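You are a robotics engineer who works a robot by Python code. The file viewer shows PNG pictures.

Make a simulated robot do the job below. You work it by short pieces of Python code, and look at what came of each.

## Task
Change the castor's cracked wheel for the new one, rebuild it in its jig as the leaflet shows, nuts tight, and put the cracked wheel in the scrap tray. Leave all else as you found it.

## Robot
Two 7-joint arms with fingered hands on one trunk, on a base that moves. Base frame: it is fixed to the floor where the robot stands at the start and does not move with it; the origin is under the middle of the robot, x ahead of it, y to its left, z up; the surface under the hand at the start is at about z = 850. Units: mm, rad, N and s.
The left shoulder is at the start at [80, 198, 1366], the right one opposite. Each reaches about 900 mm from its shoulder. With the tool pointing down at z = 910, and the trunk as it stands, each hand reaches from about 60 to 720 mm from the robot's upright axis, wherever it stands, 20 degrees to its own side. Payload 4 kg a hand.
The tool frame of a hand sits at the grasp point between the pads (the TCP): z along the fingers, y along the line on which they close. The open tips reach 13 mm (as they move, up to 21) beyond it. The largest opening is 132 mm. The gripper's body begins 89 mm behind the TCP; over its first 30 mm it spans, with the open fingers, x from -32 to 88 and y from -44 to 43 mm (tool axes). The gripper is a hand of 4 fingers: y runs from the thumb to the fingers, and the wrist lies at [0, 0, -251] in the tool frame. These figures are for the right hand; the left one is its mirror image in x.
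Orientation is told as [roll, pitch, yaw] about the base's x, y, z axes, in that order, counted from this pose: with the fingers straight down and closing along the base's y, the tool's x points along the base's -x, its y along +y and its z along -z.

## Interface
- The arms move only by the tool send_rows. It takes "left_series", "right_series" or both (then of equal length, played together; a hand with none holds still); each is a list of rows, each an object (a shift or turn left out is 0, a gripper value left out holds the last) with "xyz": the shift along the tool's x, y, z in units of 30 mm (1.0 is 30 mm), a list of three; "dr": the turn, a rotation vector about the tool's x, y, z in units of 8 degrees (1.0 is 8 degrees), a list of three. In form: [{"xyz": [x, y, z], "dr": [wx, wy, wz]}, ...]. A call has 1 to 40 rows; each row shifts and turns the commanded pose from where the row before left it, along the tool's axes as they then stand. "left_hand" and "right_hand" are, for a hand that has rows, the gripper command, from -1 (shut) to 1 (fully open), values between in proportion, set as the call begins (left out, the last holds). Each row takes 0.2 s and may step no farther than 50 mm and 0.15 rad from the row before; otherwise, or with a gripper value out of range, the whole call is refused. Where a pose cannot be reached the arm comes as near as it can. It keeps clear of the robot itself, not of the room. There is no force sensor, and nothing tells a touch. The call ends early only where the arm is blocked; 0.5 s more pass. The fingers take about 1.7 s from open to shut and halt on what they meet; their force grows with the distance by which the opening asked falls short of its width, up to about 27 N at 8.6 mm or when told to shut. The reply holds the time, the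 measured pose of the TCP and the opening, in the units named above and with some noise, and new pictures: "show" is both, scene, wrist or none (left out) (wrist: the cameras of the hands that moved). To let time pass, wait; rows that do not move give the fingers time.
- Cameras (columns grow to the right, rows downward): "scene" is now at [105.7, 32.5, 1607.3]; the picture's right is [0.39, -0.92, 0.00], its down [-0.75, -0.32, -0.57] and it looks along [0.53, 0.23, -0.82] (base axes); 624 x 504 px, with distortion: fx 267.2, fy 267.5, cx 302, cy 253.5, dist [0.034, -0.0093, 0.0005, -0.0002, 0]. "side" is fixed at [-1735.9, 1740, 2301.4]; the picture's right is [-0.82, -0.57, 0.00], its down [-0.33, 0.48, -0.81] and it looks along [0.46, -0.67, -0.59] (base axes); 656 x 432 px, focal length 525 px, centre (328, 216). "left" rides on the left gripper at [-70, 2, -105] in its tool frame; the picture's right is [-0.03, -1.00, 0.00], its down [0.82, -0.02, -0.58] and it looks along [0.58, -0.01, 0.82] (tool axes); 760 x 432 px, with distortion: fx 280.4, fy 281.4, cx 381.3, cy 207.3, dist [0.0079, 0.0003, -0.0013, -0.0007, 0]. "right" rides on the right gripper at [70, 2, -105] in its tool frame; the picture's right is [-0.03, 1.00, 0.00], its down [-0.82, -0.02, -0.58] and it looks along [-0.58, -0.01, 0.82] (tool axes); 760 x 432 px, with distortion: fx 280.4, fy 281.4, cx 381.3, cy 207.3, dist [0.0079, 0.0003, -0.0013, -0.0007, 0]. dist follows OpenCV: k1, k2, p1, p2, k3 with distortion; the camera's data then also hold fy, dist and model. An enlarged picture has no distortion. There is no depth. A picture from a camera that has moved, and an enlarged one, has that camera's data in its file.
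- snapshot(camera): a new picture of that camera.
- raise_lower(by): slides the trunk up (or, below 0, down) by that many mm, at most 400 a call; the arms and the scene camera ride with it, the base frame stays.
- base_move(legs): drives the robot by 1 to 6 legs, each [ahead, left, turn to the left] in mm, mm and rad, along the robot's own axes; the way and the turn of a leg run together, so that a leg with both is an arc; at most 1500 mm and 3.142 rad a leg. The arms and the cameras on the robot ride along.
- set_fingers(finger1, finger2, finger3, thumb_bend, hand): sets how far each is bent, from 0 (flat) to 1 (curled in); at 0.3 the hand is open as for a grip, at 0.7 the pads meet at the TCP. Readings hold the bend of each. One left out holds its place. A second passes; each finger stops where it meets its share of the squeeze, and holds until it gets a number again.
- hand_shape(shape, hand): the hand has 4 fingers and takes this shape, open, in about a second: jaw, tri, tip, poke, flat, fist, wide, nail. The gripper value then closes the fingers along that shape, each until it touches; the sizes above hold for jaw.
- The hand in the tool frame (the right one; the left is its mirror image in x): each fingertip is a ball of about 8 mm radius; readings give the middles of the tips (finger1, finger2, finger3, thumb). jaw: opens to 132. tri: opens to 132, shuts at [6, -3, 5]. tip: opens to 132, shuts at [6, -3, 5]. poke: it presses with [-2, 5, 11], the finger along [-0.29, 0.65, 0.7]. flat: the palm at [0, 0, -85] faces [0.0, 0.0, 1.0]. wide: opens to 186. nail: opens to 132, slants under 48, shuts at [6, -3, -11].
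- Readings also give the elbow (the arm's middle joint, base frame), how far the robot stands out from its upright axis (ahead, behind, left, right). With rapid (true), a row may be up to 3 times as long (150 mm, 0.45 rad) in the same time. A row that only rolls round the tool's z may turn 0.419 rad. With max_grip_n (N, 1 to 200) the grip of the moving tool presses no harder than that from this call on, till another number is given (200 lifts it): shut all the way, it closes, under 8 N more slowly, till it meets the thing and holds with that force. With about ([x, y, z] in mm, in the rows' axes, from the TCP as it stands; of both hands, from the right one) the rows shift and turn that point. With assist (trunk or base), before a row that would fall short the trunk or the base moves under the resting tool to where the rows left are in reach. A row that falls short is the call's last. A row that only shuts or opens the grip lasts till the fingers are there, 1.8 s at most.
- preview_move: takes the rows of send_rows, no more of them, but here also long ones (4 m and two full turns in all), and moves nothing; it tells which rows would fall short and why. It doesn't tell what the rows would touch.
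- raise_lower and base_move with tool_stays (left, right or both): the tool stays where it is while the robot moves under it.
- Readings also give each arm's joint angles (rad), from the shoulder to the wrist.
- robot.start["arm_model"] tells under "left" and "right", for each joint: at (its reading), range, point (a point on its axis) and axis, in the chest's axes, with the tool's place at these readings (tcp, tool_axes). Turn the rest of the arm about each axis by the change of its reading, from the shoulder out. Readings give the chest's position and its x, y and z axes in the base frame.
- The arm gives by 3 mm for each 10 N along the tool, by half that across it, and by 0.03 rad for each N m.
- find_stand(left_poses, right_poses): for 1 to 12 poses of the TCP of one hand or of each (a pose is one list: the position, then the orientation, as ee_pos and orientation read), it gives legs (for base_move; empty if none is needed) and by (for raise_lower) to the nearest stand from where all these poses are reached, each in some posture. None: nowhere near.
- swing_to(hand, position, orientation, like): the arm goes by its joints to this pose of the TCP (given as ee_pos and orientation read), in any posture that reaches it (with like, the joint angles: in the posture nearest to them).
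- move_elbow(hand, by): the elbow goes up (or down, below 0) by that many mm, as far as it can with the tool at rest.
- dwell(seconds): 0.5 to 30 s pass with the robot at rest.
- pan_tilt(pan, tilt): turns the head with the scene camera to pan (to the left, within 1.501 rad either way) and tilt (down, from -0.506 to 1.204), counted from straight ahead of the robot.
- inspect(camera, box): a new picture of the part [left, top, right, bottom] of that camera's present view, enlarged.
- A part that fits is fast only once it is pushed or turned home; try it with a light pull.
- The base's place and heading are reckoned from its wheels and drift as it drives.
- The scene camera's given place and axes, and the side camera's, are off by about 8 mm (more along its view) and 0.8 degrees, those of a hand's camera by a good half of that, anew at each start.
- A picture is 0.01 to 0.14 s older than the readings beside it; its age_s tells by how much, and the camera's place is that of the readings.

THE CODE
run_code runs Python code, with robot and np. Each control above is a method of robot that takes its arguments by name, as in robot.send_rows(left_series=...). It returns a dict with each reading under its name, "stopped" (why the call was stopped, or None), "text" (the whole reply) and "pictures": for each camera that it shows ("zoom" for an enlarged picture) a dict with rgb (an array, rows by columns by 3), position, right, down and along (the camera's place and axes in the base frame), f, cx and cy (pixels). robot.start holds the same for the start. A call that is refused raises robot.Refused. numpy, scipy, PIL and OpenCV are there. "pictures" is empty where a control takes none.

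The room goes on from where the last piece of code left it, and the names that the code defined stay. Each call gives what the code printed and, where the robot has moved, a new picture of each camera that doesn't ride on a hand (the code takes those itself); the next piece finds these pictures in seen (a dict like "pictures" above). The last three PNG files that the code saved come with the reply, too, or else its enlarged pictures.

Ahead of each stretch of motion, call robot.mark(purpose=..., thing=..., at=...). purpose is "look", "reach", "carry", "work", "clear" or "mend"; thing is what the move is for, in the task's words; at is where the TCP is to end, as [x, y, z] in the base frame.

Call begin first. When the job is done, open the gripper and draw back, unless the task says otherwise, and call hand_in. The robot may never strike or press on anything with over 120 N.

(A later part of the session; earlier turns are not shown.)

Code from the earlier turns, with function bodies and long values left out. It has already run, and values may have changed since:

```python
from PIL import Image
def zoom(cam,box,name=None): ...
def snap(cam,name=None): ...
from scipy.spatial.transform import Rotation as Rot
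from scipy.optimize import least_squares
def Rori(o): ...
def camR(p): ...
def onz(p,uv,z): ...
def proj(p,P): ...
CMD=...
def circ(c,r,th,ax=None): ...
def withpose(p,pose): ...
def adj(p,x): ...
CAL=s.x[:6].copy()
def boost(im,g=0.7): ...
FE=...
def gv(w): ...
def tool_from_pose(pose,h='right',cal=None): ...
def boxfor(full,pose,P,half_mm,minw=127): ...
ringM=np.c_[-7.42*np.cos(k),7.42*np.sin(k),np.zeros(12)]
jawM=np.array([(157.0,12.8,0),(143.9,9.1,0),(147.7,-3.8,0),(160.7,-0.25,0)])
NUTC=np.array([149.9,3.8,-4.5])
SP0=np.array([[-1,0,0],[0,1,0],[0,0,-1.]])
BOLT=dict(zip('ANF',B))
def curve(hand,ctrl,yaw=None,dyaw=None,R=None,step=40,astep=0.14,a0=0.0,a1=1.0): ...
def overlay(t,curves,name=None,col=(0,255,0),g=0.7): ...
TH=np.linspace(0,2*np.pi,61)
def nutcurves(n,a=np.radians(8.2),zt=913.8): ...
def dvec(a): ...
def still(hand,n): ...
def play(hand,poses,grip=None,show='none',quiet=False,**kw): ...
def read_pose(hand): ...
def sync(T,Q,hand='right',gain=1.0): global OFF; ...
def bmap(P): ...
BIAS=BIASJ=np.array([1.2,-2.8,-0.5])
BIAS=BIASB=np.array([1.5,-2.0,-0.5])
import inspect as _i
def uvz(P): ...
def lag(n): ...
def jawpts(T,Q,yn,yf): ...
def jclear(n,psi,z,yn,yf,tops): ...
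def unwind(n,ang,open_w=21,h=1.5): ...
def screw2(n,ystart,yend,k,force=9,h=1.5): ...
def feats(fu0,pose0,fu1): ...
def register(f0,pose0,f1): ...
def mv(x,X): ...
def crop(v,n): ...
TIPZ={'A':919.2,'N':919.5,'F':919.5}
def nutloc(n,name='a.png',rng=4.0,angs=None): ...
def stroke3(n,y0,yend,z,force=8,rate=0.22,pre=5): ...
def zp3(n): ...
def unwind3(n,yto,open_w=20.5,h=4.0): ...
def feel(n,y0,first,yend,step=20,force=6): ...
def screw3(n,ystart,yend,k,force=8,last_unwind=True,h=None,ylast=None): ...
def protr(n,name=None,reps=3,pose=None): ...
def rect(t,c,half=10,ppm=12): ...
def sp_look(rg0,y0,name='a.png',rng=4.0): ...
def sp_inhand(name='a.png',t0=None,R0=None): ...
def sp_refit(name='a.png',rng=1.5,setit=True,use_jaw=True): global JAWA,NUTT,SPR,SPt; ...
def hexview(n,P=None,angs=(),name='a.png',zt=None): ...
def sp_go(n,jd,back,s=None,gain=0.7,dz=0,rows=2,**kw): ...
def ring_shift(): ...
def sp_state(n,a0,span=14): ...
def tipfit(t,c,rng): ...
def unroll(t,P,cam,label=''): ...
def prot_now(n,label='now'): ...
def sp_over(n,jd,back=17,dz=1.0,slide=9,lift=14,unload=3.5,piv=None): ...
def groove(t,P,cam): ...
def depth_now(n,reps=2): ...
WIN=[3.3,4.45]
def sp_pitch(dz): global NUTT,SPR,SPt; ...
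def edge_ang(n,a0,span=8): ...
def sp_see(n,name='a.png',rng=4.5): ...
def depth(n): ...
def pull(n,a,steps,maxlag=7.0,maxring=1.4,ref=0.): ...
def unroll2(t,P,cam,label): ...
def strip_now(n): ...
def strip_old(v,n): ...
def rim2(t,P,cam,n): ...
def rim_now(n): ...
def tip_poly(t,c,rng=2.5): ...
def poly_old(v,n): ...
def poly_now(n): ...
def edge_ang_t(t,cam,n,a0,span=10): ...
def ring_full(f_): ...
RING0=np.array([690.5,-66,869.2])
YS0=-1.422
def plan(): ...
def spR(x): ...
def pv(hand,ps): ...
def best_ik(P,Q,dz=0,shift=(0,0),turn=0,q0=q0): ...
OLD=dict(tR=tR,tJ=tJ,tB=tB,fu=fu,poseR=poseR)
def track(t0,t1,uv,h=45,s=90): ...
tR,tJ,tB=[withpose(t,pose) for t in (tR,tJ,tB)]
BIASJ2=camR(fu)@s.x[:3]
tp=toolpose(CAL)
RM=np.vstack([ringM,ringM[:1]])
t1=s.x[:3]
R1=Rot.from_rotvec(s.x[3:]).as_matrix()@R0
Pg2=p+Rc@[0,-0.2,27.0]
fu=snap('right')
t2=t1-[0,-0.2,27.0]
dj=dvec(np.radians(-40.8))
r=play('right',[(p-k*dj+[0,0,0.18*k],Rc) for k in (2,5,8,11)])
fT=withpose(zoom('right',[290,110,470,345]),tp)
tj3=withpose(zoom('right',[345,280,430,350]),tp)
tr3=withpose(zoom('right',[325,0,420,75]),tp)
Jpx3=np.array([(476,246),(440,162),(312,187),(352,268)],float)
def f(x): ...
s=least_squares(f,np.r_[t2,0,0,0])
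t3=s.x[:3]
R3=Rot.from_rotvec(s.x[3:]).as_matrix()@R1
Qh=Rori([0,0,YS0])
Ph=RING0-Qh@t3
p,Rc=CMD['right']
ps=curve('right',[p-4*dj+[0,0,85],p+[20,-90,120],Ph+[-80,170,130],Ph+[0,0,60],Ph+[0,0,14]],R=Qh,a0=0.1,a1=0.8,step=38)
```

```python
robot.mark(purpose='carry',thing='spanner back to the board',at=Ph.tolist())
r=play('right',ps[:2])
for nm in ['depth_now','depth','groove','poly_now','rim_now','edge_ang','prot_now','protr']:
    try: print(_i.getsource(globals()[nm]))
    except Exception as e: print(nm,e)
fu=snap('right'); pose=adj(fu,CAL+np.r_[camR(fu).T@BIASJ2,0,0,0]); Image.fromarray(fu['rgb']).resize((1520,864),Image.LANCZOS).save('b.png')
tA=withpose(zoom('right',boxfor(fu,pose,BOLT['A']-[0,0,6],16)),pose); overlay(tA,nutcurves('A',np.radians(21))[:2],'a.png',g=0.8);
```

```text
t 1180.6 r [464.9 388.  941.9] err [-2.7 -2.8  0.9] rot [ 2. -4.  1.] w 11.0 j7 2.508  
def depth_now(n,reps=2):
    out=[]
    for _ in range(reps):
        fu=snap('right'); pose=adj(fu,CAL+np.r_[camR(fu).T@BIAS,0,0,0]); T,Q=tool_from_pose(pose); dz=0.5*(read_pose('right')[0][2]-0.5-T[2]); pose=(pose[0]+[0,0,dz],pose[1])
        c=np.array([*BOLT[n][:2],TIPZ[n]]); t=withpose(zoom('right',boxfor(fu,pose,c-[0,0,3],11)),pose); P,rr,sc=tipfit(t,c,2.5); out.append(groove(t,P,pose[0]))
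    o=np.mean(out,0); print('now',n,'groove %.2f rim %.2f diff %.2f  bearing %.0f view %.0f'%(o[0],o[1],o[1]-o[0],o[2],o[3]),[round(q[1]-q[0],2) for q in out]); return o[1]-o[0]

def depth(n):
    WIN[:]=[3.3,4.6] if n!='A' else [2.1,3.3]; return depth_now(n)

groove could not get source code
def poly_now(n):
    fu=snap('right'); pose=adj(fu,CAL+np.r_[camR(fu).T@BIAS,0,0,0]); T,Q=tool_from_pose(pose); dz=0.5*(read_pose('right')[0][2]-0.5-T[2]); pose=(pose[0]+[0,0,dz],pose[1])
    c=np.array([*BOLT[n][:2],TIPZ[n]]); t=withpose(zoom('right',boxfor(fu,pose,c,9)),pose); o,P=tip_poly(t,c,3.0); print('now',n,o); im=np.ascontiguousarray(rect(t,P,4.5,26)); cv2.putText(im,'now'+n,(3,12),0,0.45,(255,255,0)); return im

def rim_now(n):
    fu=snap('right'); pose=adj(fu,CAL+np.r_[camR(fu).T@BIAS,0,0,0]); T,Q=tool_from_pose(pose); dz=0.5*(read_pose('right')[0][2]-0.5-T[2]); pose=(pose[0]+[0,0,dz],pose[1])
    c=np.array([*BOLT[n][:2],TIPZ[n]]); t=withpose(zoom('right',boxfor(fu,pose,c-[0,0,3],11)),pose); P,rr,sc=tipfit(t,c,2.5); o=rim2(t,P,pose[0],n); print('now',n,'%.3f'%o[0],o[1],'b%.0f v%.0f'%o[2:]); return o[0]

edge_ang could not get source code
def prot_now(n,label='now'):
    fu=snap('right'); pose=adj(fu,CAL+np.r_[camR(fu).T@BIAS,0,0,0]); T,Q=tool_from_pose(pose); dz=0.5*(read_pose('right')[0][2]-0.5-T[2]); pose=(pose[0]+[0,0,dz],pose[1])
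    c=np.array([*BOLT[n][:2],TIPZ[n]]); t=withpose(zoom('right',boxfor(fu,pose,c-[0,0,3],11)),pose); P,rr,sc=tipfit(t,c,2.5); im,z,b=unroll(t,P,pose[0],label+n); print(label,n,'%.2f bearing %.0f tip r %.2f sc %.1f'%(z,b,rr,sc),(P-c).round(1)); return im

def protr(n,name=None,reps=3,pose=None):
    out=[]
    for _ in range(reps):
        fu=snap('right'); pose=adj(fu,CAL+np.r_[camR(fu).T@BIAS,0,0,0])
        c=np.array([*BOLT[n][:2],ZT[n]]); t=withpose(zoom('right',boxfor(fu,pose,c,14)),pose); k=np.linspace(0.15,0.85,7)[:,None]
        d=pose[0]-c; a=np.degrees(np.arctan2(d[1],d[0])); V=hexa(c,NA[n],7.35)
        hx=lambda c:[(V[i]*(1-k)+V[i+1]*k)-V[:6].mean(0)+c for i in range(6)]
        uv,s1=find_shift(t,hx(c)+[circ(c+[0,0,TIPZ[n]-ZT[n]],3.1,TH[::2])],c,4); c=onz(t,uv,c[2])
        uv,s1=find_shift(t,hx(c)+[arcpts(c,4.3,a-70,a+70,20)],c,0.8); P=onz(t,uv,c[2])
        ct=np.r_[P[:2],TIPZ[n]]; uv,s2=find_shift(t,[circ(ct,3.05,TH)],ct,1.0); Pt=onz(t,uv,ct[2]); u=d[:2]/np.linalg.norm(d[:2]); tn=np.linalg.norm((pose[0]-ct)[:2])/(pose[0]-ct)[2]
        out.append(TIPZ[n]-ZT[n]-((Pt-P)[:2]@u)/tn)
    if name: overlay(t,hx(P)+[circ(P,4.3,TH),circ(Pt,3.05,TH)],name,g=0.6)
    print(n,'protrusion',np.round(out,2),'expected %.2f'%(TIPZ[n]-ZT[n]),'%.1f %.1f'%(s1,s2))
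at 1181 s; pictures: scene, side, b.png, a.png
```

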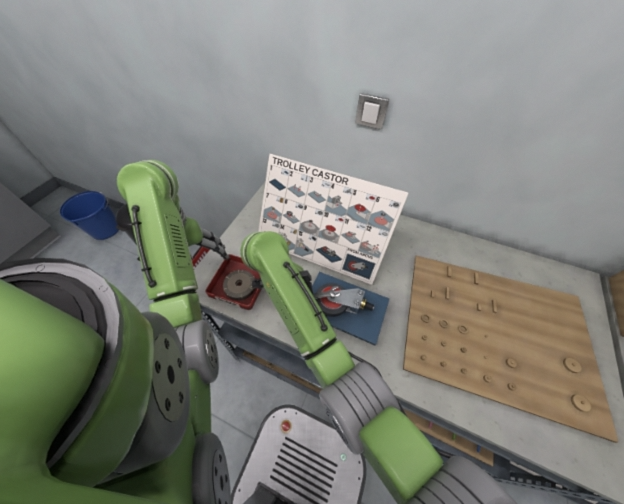

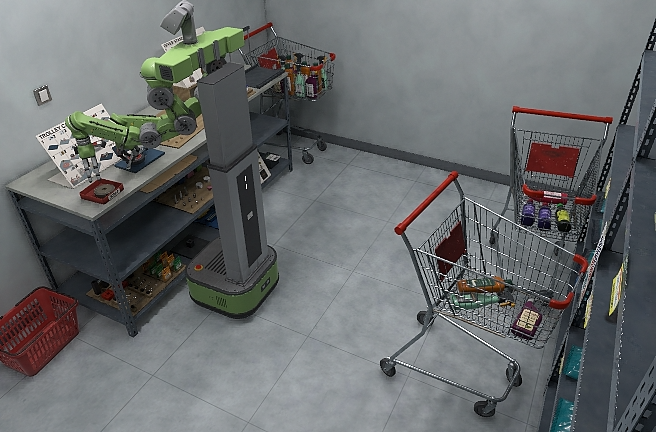

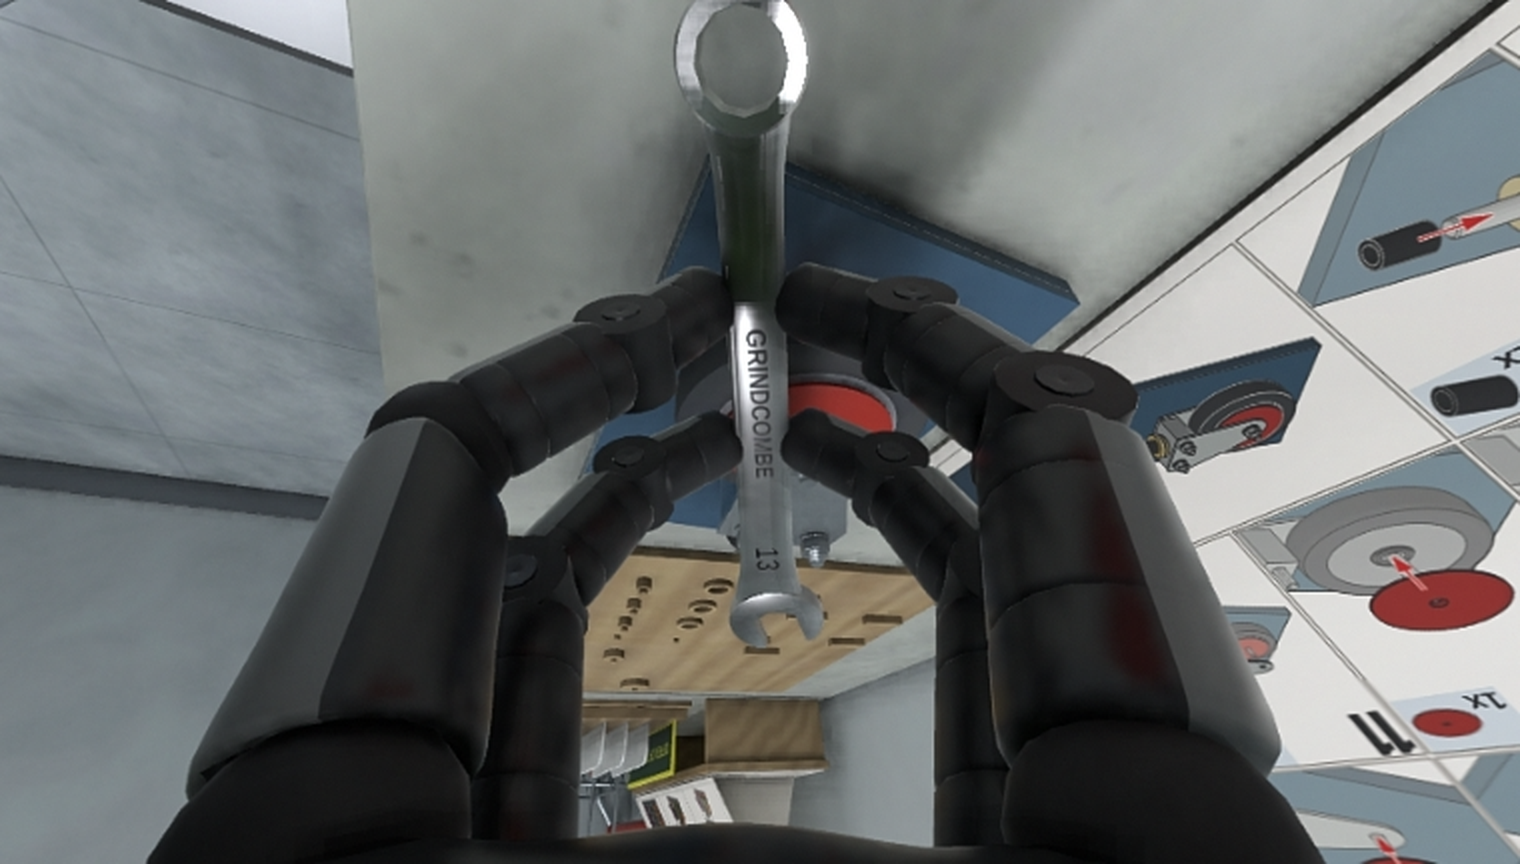

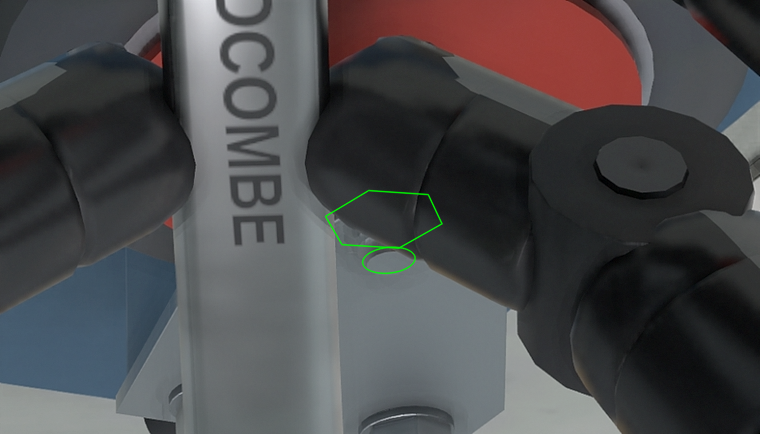

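```python
WIN[:]=[2.1,3.3]; c=np.array([*BOLT['A'][:2],TIPZ['A']]); ims=[]
for t in (OLD['tJ'],tJ):
    P,rr,sc=tipfit(t,c,2.5); o=groove(t,P,t['position']); print('tip',(P-c).round(2),round(rr,2),'groove %.2f rim %.2f diff %.2f bearing %.0f view %.0f'%(o[0],o[1],o[1]-o[0],o[2],o[3]))
    try: print('rim2',rim2(t,P,t['position'],'A'))
    except Exception as e: print(e)
    try: print('poly',tip_poly(t,c,3.0)[0])
    except Exception as e: print(e)
    im,z,b=unroll(t,P,t['position'],'A'); ims.append(im); print(z,b)
Image.fromarray(np.hstack(ims)).save('a.png')
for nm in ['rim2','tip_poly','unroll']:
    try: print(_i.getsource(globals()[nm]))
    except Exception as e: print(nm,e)
```

```text
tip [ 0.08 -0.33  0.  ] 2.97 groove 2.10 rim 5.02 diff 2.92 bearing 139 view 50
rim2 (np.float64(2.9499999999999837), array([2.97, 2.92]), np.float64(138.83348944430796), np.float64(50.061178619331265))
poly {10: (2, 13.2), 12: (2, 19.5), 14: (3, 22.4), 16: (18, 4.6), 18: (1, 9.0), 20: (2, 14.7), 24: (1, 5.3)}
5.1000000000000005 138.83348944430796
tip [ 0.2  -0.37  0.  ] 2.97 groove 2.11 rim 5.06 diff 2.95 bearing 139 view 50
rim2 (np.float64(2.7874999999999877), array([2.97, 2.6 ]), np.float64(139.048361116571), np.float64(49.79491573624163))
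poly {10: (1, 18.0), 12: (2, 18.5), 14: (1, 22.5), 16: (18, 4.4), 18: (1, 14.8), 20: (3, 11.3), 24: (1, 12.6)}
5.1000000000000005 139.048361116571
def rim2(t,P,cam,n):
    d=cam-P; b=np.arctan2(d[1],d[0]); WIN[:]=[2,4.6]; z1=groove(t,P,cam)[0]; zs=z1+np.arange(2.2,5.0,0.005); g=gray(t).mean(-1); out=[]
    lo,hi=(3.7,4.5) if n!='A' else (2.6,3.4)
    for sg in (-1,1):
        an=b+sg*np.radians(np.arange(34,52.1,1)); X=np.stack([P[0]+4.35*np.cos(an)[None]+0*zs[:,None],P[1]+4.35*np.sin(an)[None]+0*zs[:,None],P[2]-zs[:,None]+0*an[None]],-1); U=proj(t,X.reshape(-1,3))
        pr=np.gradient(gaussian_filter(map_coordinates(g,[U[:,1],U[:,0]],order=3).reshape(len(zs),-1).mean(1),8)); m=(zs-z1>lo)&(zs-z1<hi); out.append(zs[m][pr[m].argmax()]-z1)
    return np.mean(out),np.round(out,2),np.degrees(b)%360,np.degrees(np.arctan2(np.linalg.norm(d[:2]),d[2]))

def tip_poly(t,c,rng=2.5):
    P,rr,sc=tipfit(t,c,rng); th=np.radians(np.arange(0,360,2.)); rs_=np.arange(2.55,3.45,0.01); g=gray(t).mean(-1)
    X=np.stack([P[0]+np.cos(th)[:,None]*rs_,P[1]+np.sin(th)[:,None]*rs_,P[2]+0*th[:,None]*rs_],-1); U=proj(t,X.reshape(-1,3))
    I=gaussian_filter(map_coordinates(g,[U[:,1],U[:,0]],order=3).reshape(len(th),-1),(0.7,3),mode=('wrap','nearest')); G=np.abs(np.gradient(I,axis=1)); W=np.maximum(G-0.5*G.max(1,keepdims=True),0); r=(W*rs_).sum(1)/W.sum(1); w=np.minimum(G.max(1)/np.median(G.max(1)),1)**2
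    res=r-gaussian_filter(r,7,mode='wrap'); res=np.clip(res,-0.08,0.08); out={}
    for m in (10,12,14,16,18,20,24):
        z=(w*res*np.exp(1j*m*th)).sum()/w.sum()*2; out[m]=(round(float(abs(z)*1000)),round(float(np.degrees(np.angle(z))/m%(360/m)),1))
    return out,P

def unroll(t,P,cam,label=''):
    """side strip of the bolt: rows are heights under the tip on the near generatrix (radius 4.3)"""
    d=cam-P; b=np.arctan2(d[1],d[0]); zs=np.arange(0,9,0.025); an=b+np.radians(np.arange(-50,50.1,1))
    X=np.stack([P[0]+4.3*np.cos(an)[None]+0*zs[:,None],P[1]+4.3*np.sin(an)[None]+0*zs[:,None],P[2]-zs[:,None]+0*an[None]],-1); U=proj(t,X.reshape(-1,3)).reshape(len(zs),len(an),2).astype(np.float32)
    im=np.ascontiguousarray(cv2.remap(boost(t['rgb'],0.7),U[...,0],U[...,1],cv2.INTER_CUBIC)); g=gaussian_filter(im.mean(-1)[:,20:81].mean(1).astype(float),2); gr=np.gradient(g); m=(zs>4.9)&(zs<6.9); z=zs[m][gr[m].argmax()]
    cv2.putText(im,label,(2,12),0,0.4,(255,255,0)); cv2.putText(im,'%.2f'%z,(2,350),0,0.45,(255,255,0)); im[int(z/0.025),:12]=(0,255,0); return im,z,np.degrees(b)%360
at 1181 s; pictures: a.png
```

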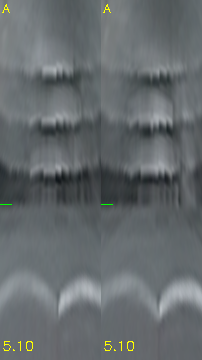

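```python
r=play('right',ps[2:]+[ps[-1]]); print(r['right_fingertips'],r['right_joint angles'])
fu=snap('right'); Image.fromarray(fu['rgb']).resize((1520,864),Image.LANCZOS).save('b.png')
pose=adj(fu,CAL+np.r_[camR(fu).T@(BIASB+BIASJ2-BIASJ),0,0,0]); print(tool_from_pose(pose)[0],read_pose('right')[0]); print({k:np.round(v[0],1).tolist() for k,v in FE.items()})
```

```text
t 1185.3 r [ 698.5 -124.6  889.9] err [-1.2  1.9  2.1] rot [1. 2. 0.] w 11.0 j7 1.991  
[[18.1, 10.8, 4.1], [-18.3, 12.3, 3.5], [-18.2, -12.1, 4.2], [18.8, -11.2, 3.9]] [0.363, 0.454, 0.253, 1.075, 2.347, 2.231, 1.991]
[ 698.63 -123.88  888.77] [ 698.51 -124.64  889.89]
{'r1': [627.1, 70.5, 864.3], 'r2': [639.8, 22.5, 864.5], 'r3': [652.5, -25.6, 864.7], 'sr': [688.0, -69.2, 869.2], 'mid': [629.0, -150.1, 868.0], 'midpeg': [629.0, -150.0, 870.9], 'pA': [667.8, -83.2, 863.2], 'pB': [608.9, -93.7, 863.5], 'bA': [526.4, 329.3, 919.5], 'bN': [544.7, 262.2, 919.5], 'bF': [578.4, 267.0, 919.5], 's1': [573.6, 62.2, 871.2], 's2': [585.9, 13.7, 871.2], 's3': [598.0, -34.7, 871.2], 't1': [520.4, 48.9, 871.2], 't2': [532.5, 0.6, 871.2], 't3': [545.0, -47.8, 871.2], 'm1': [557.9, -101.0, 871.2], 'm2': [571.5, -153.5, 871.2]}
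at 1185 s; pictures: scene, side, b.png
```

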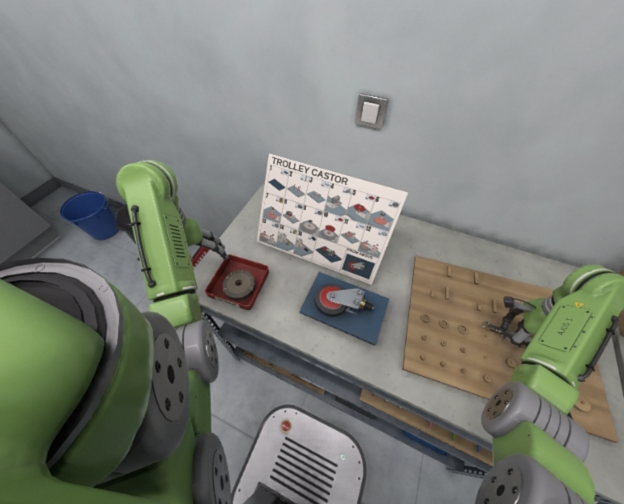

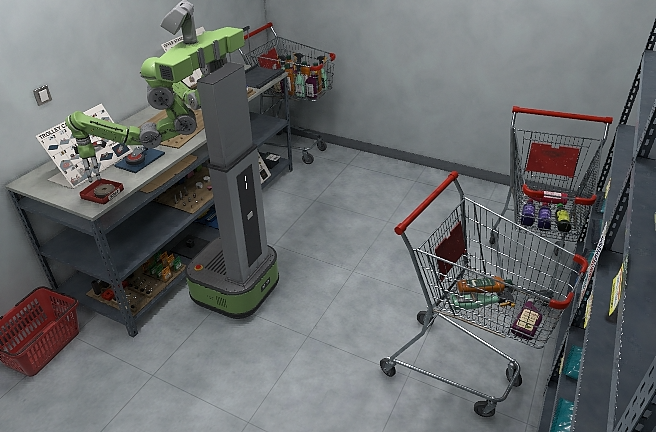

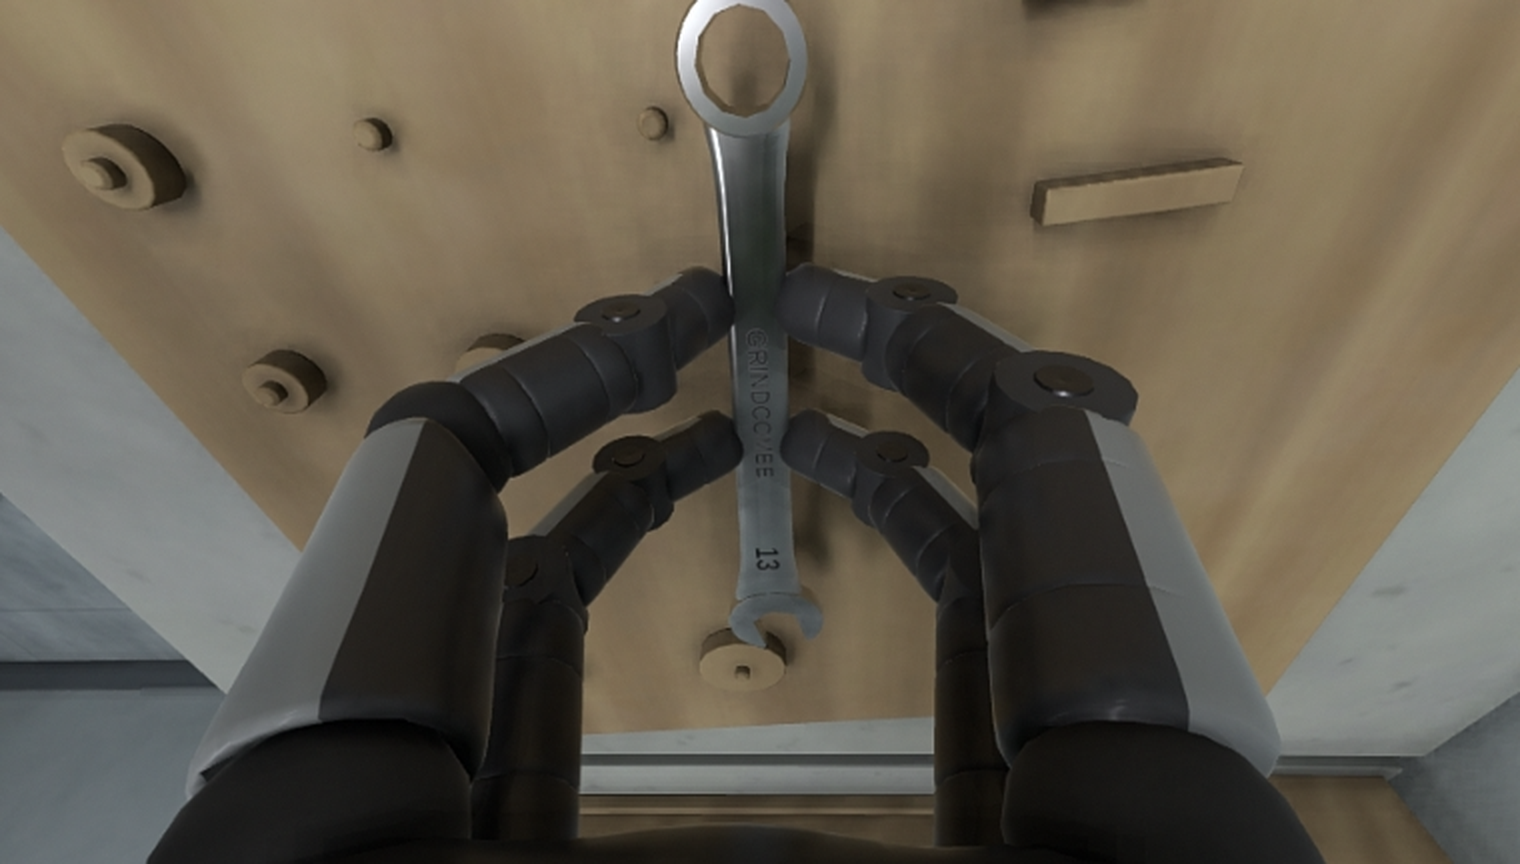

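```python
fR=withpose(fu,pose); a=onz(fR,(325.5,61.5),863.2); b=onz(fR,(184.2,67.5),863.4); print(a,b,np.linalg.norm(a-b),np.linalg.norm(FE['pA'][0]-FE['pB'][0]),bmap(FE['pA'][0]),bmap(FE['pB'][0]))
z=zoom('scene',[296,268,394,348]); Image.fromarray(boost(z['rgb'],0.8)).resize((1248,1008),Image.LANCZOS).save('a.png')
z=zoom('side',[108,140,170,178]); Image.fromarray(boost(z['rgb'],0.7)).resize((1312,864),Image.LANCZOS).save('b.png')
z=zoom('scene',[335,245,385,290]); Image.fromarray(boost(z['rgb'],0.9)).save('c.png')
```

```text
[671.03 -77.82 863.2 ] [612.34 -87.35 863.4 ] 59.465737102324105 59.854166587709685 [670.81 -77.71 863.24] [611.76 -87.48 863.51]
at 1185 s; pictures: a.png, b.png, c.png
```

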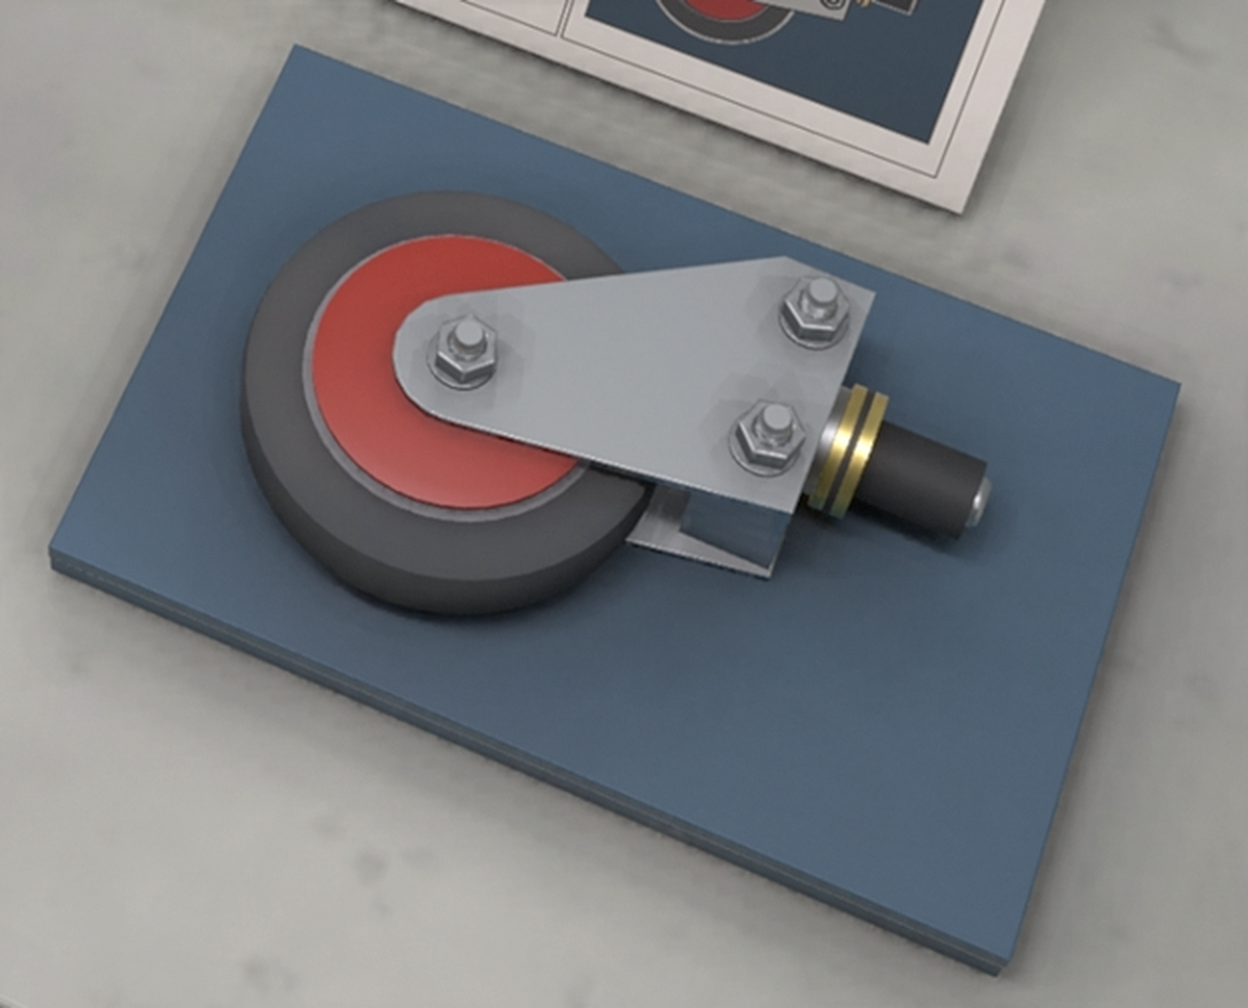

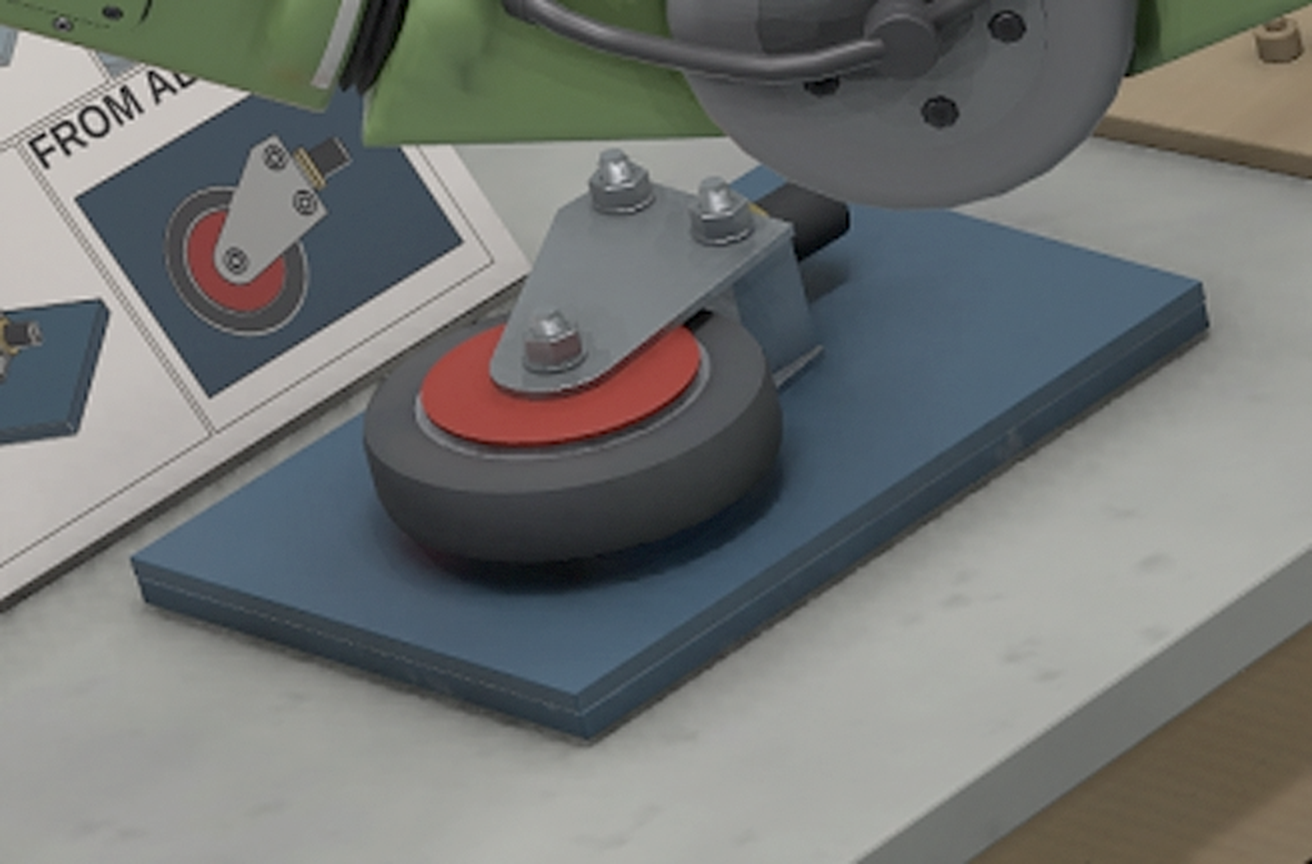

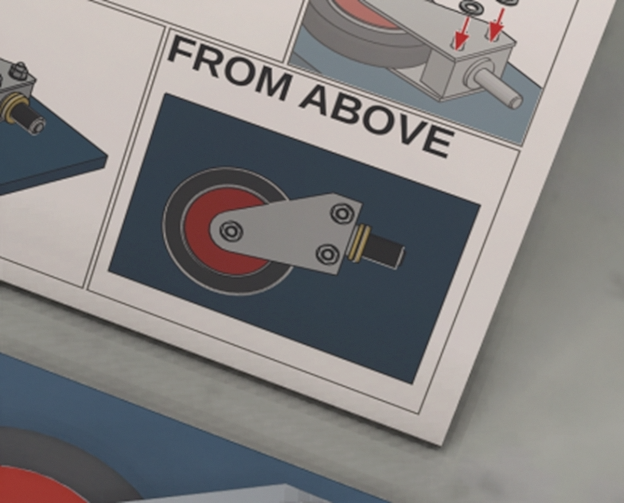

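```python
sync(np.array([698.6,-124.2,889.6]),read_pose('right')[1],gain=0.9)
p,Rc=CMD['right']; Pd=np.r_[Ph[:2],873.6]
r=play('right',[(p+(Pd-p)*k,Qh) for k in (0.45,0.85,1.0)])
Pu=np.array([610.,-150,1010])
robot.mark(purpose='clear',thing='spanner',at=Pu.tolist())
r=play('right',still('right',3),grip=gv(28)); print(r['right_fingertips'])
fu=snap('right'); Image.fromarray(fu['rgb']).resize((1520,864),Image.LANCZOS).save('b.png')
```

```text
t 1186.2 r [ 700.1 -128.8  872.7] err [ 0.4 -2.3 -0.9] rot [2. 2. 0.] w 10.8 j7 2.035  
t 1187.7 r [ 699.5 -127.7  874. ] err [-0.2 -1.2  0.4] rot [ 1.  0. -0.] w 27.8 j7 2.035  
[[18.3, 21.3, 4.8], [-17.5, 21.4, 4.8], [-17.2, -21.1, 4.8], [17.2, -22.1, 5.3]]
at 1188 s; pictures: scene, side, b.png
```

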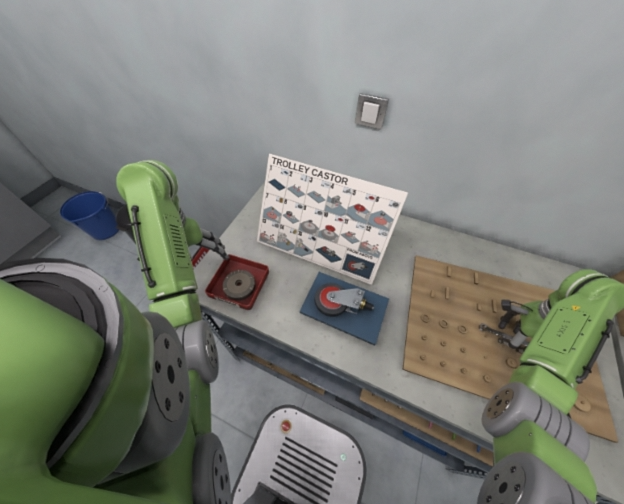

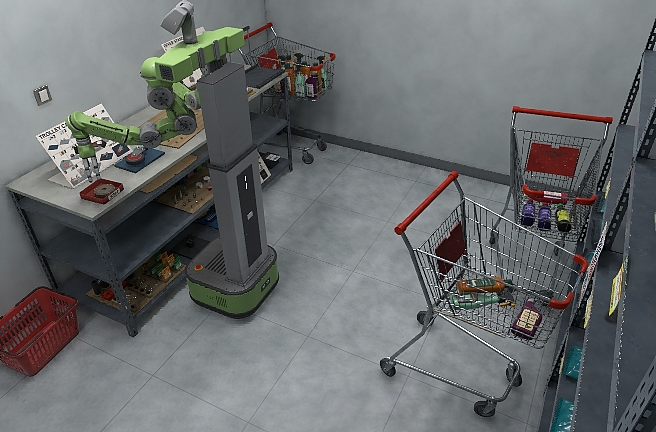

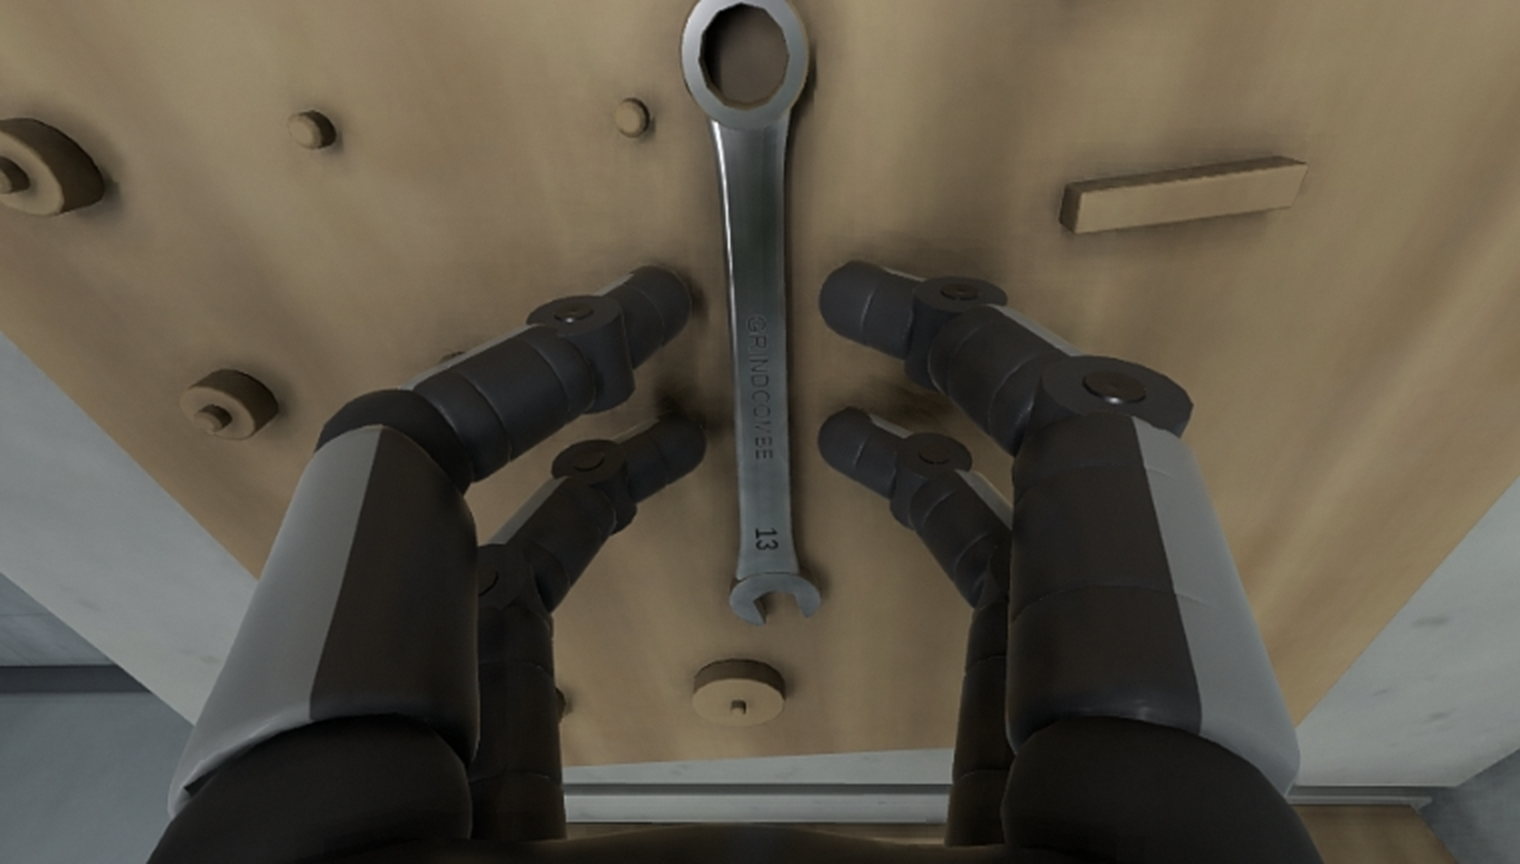

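```python
p,Rc=CMD['right']; Pu=np.array([590.,-170,1010])
psu=curve('right',[p+[0,0,90],Pu],R=Rc,step=38); t_=pv('right',psu); print(t_,len(psu))
if t_.startswith('every'):
    robot.mark(purpose='clear',thing='spanner',at=Pu.tolist())
    r=play('right',psu+[psu[-1]]*2,grip=1,max_grip_n=200); print(r['right_grip_width'],r['left_grip_width'])
    p=snap('scene'); Image.fromarray(p['rgb']).resize((1248,1008),Image.LANCZOS).save('a.png')
    z=zoom('scene',[196,245,280,315]); z2=zoom('scene',[470,295,590,392]); Image.fromarray(np.hstack([boost(z['rgb'],0.8),boost(z2['rgb'],0.8)])).save('b.png')
    s0=robot.start['pictures']['side']['rgb']; s1=snap('side')['rgb']
    cr=lambda im:np.array(Image.fromarray(boost(im[90:230,0:240],0.7)).resize((1200,700),Image.LANCZOS))
    Image.fromarray(np.vstack([cr(s0),cr(s1)])).save('c.png')
```

```text
every row is in reach 7
t 1189.9 r [ 589.5 -172.8 1010.3] err [-0.5 -2.8  0.3] rot [-2. -2. -1.] w 131.5 j7 1.311  
131.5 131.9
at 1190 s; pictures: scene, side, a.png, b.png, c.png
```

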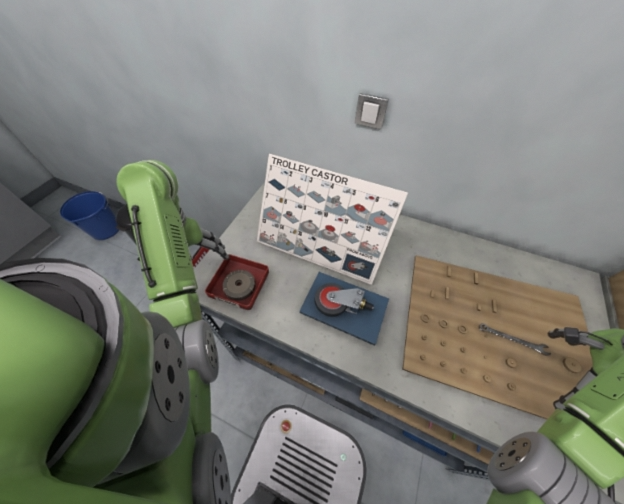

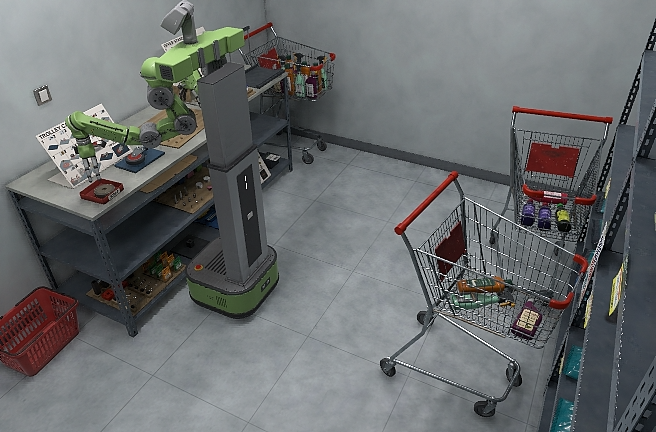

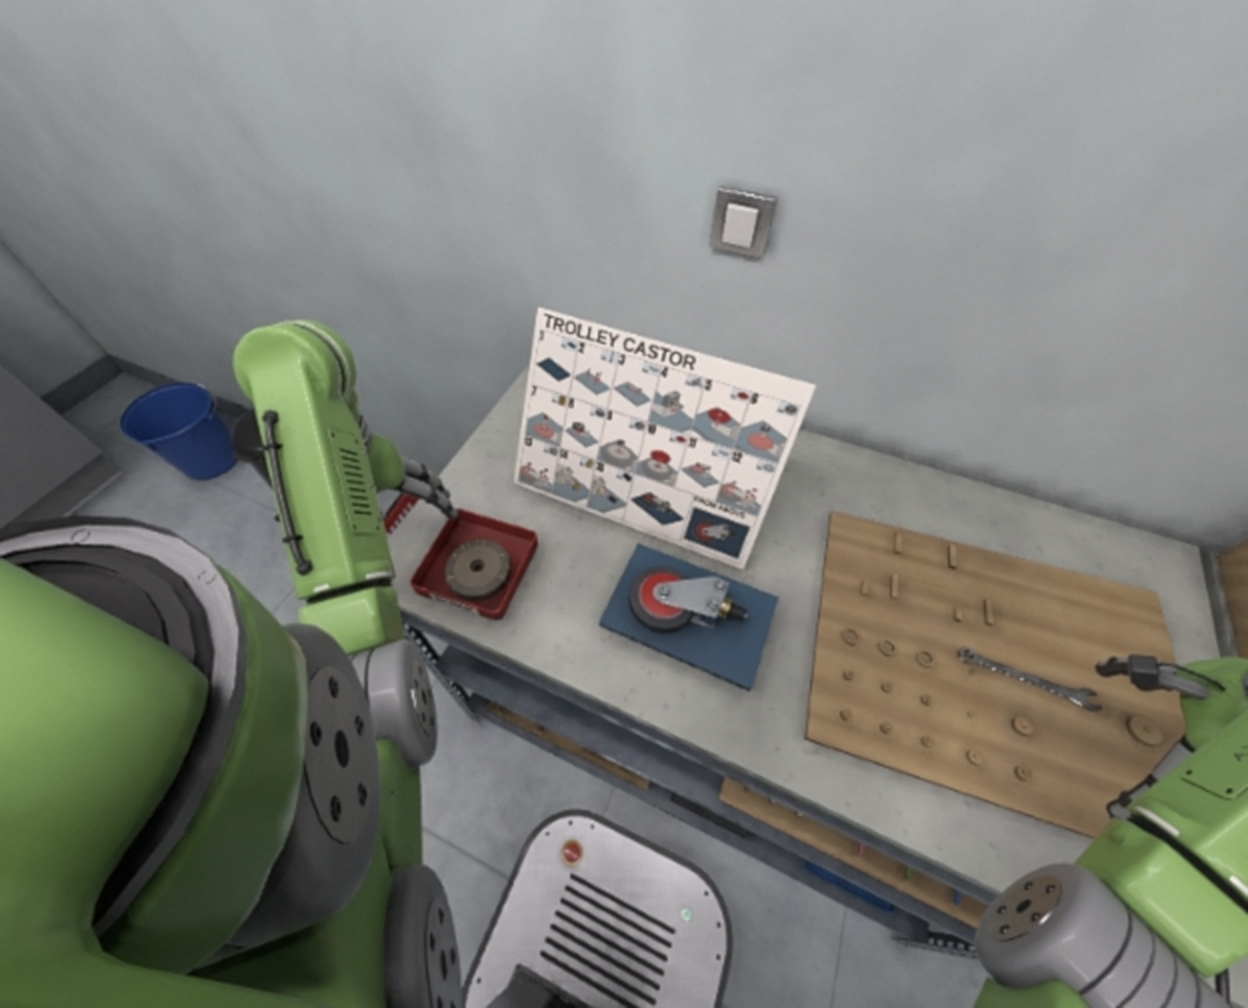

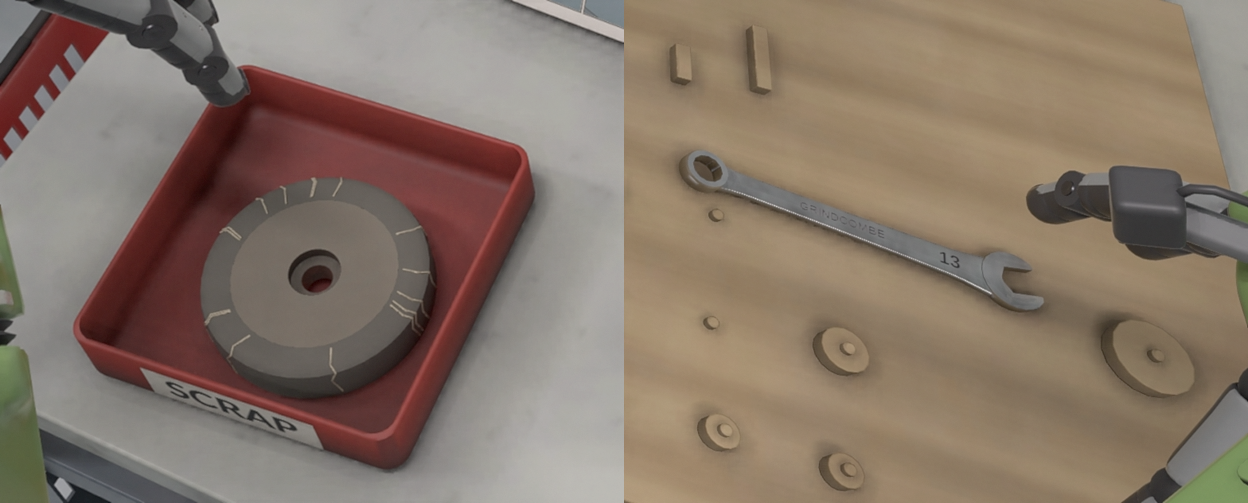

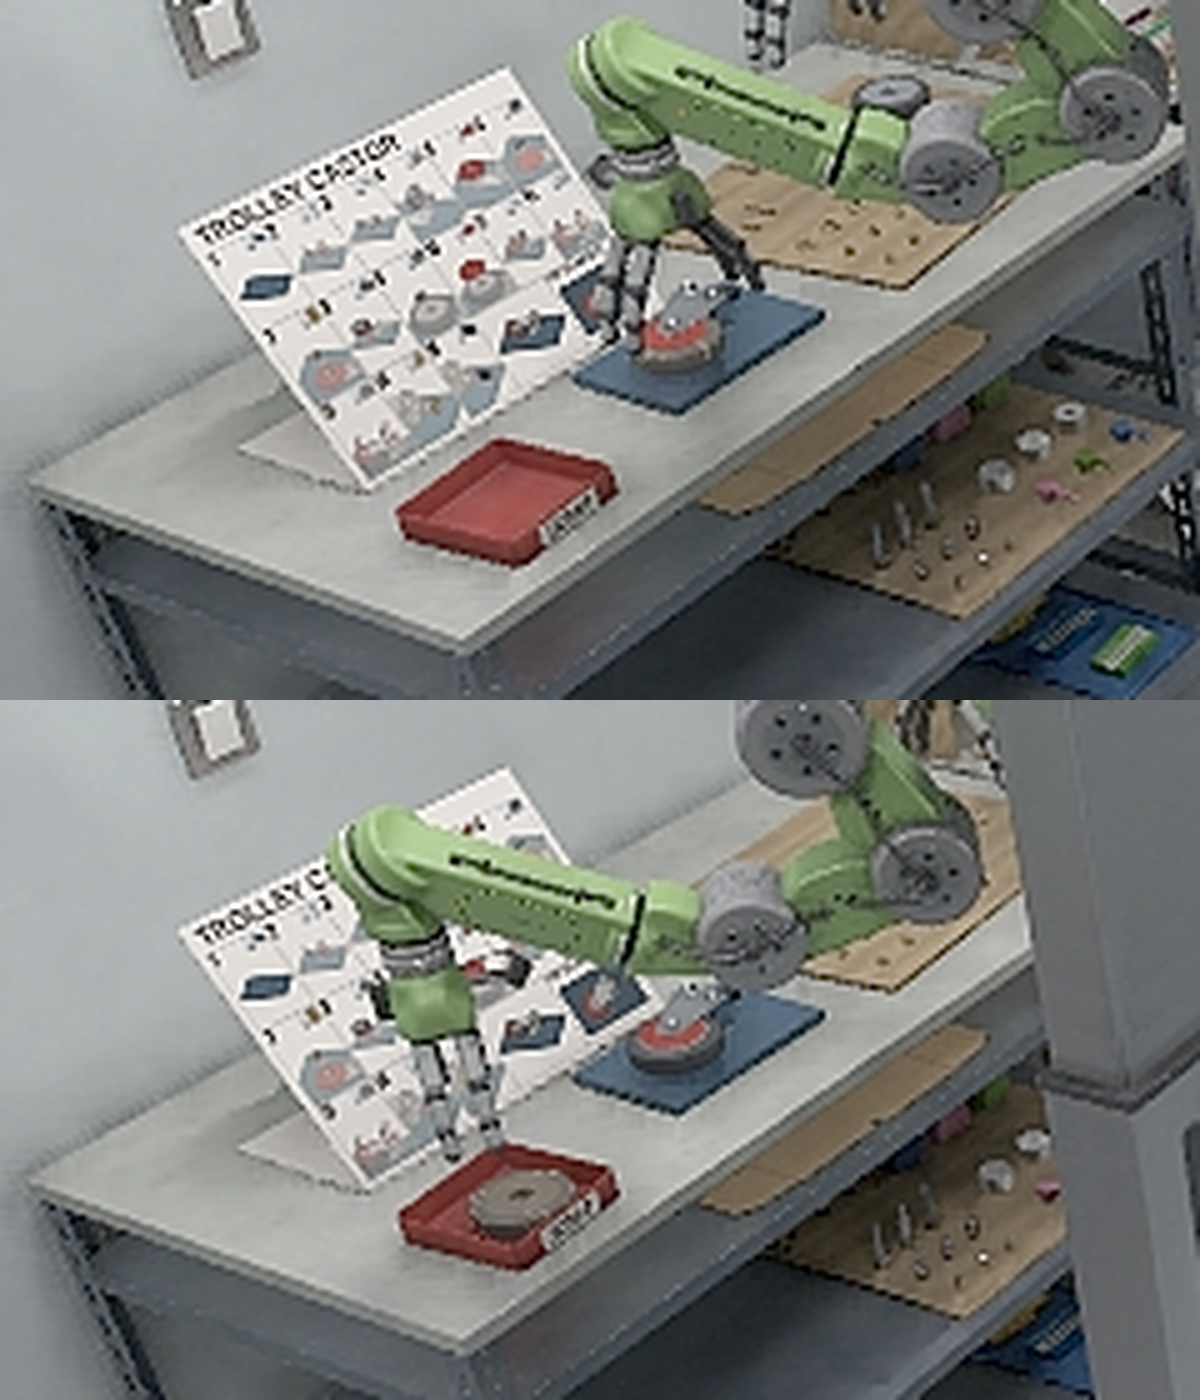

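Request:
hand_in()

```text
Handed in.
```

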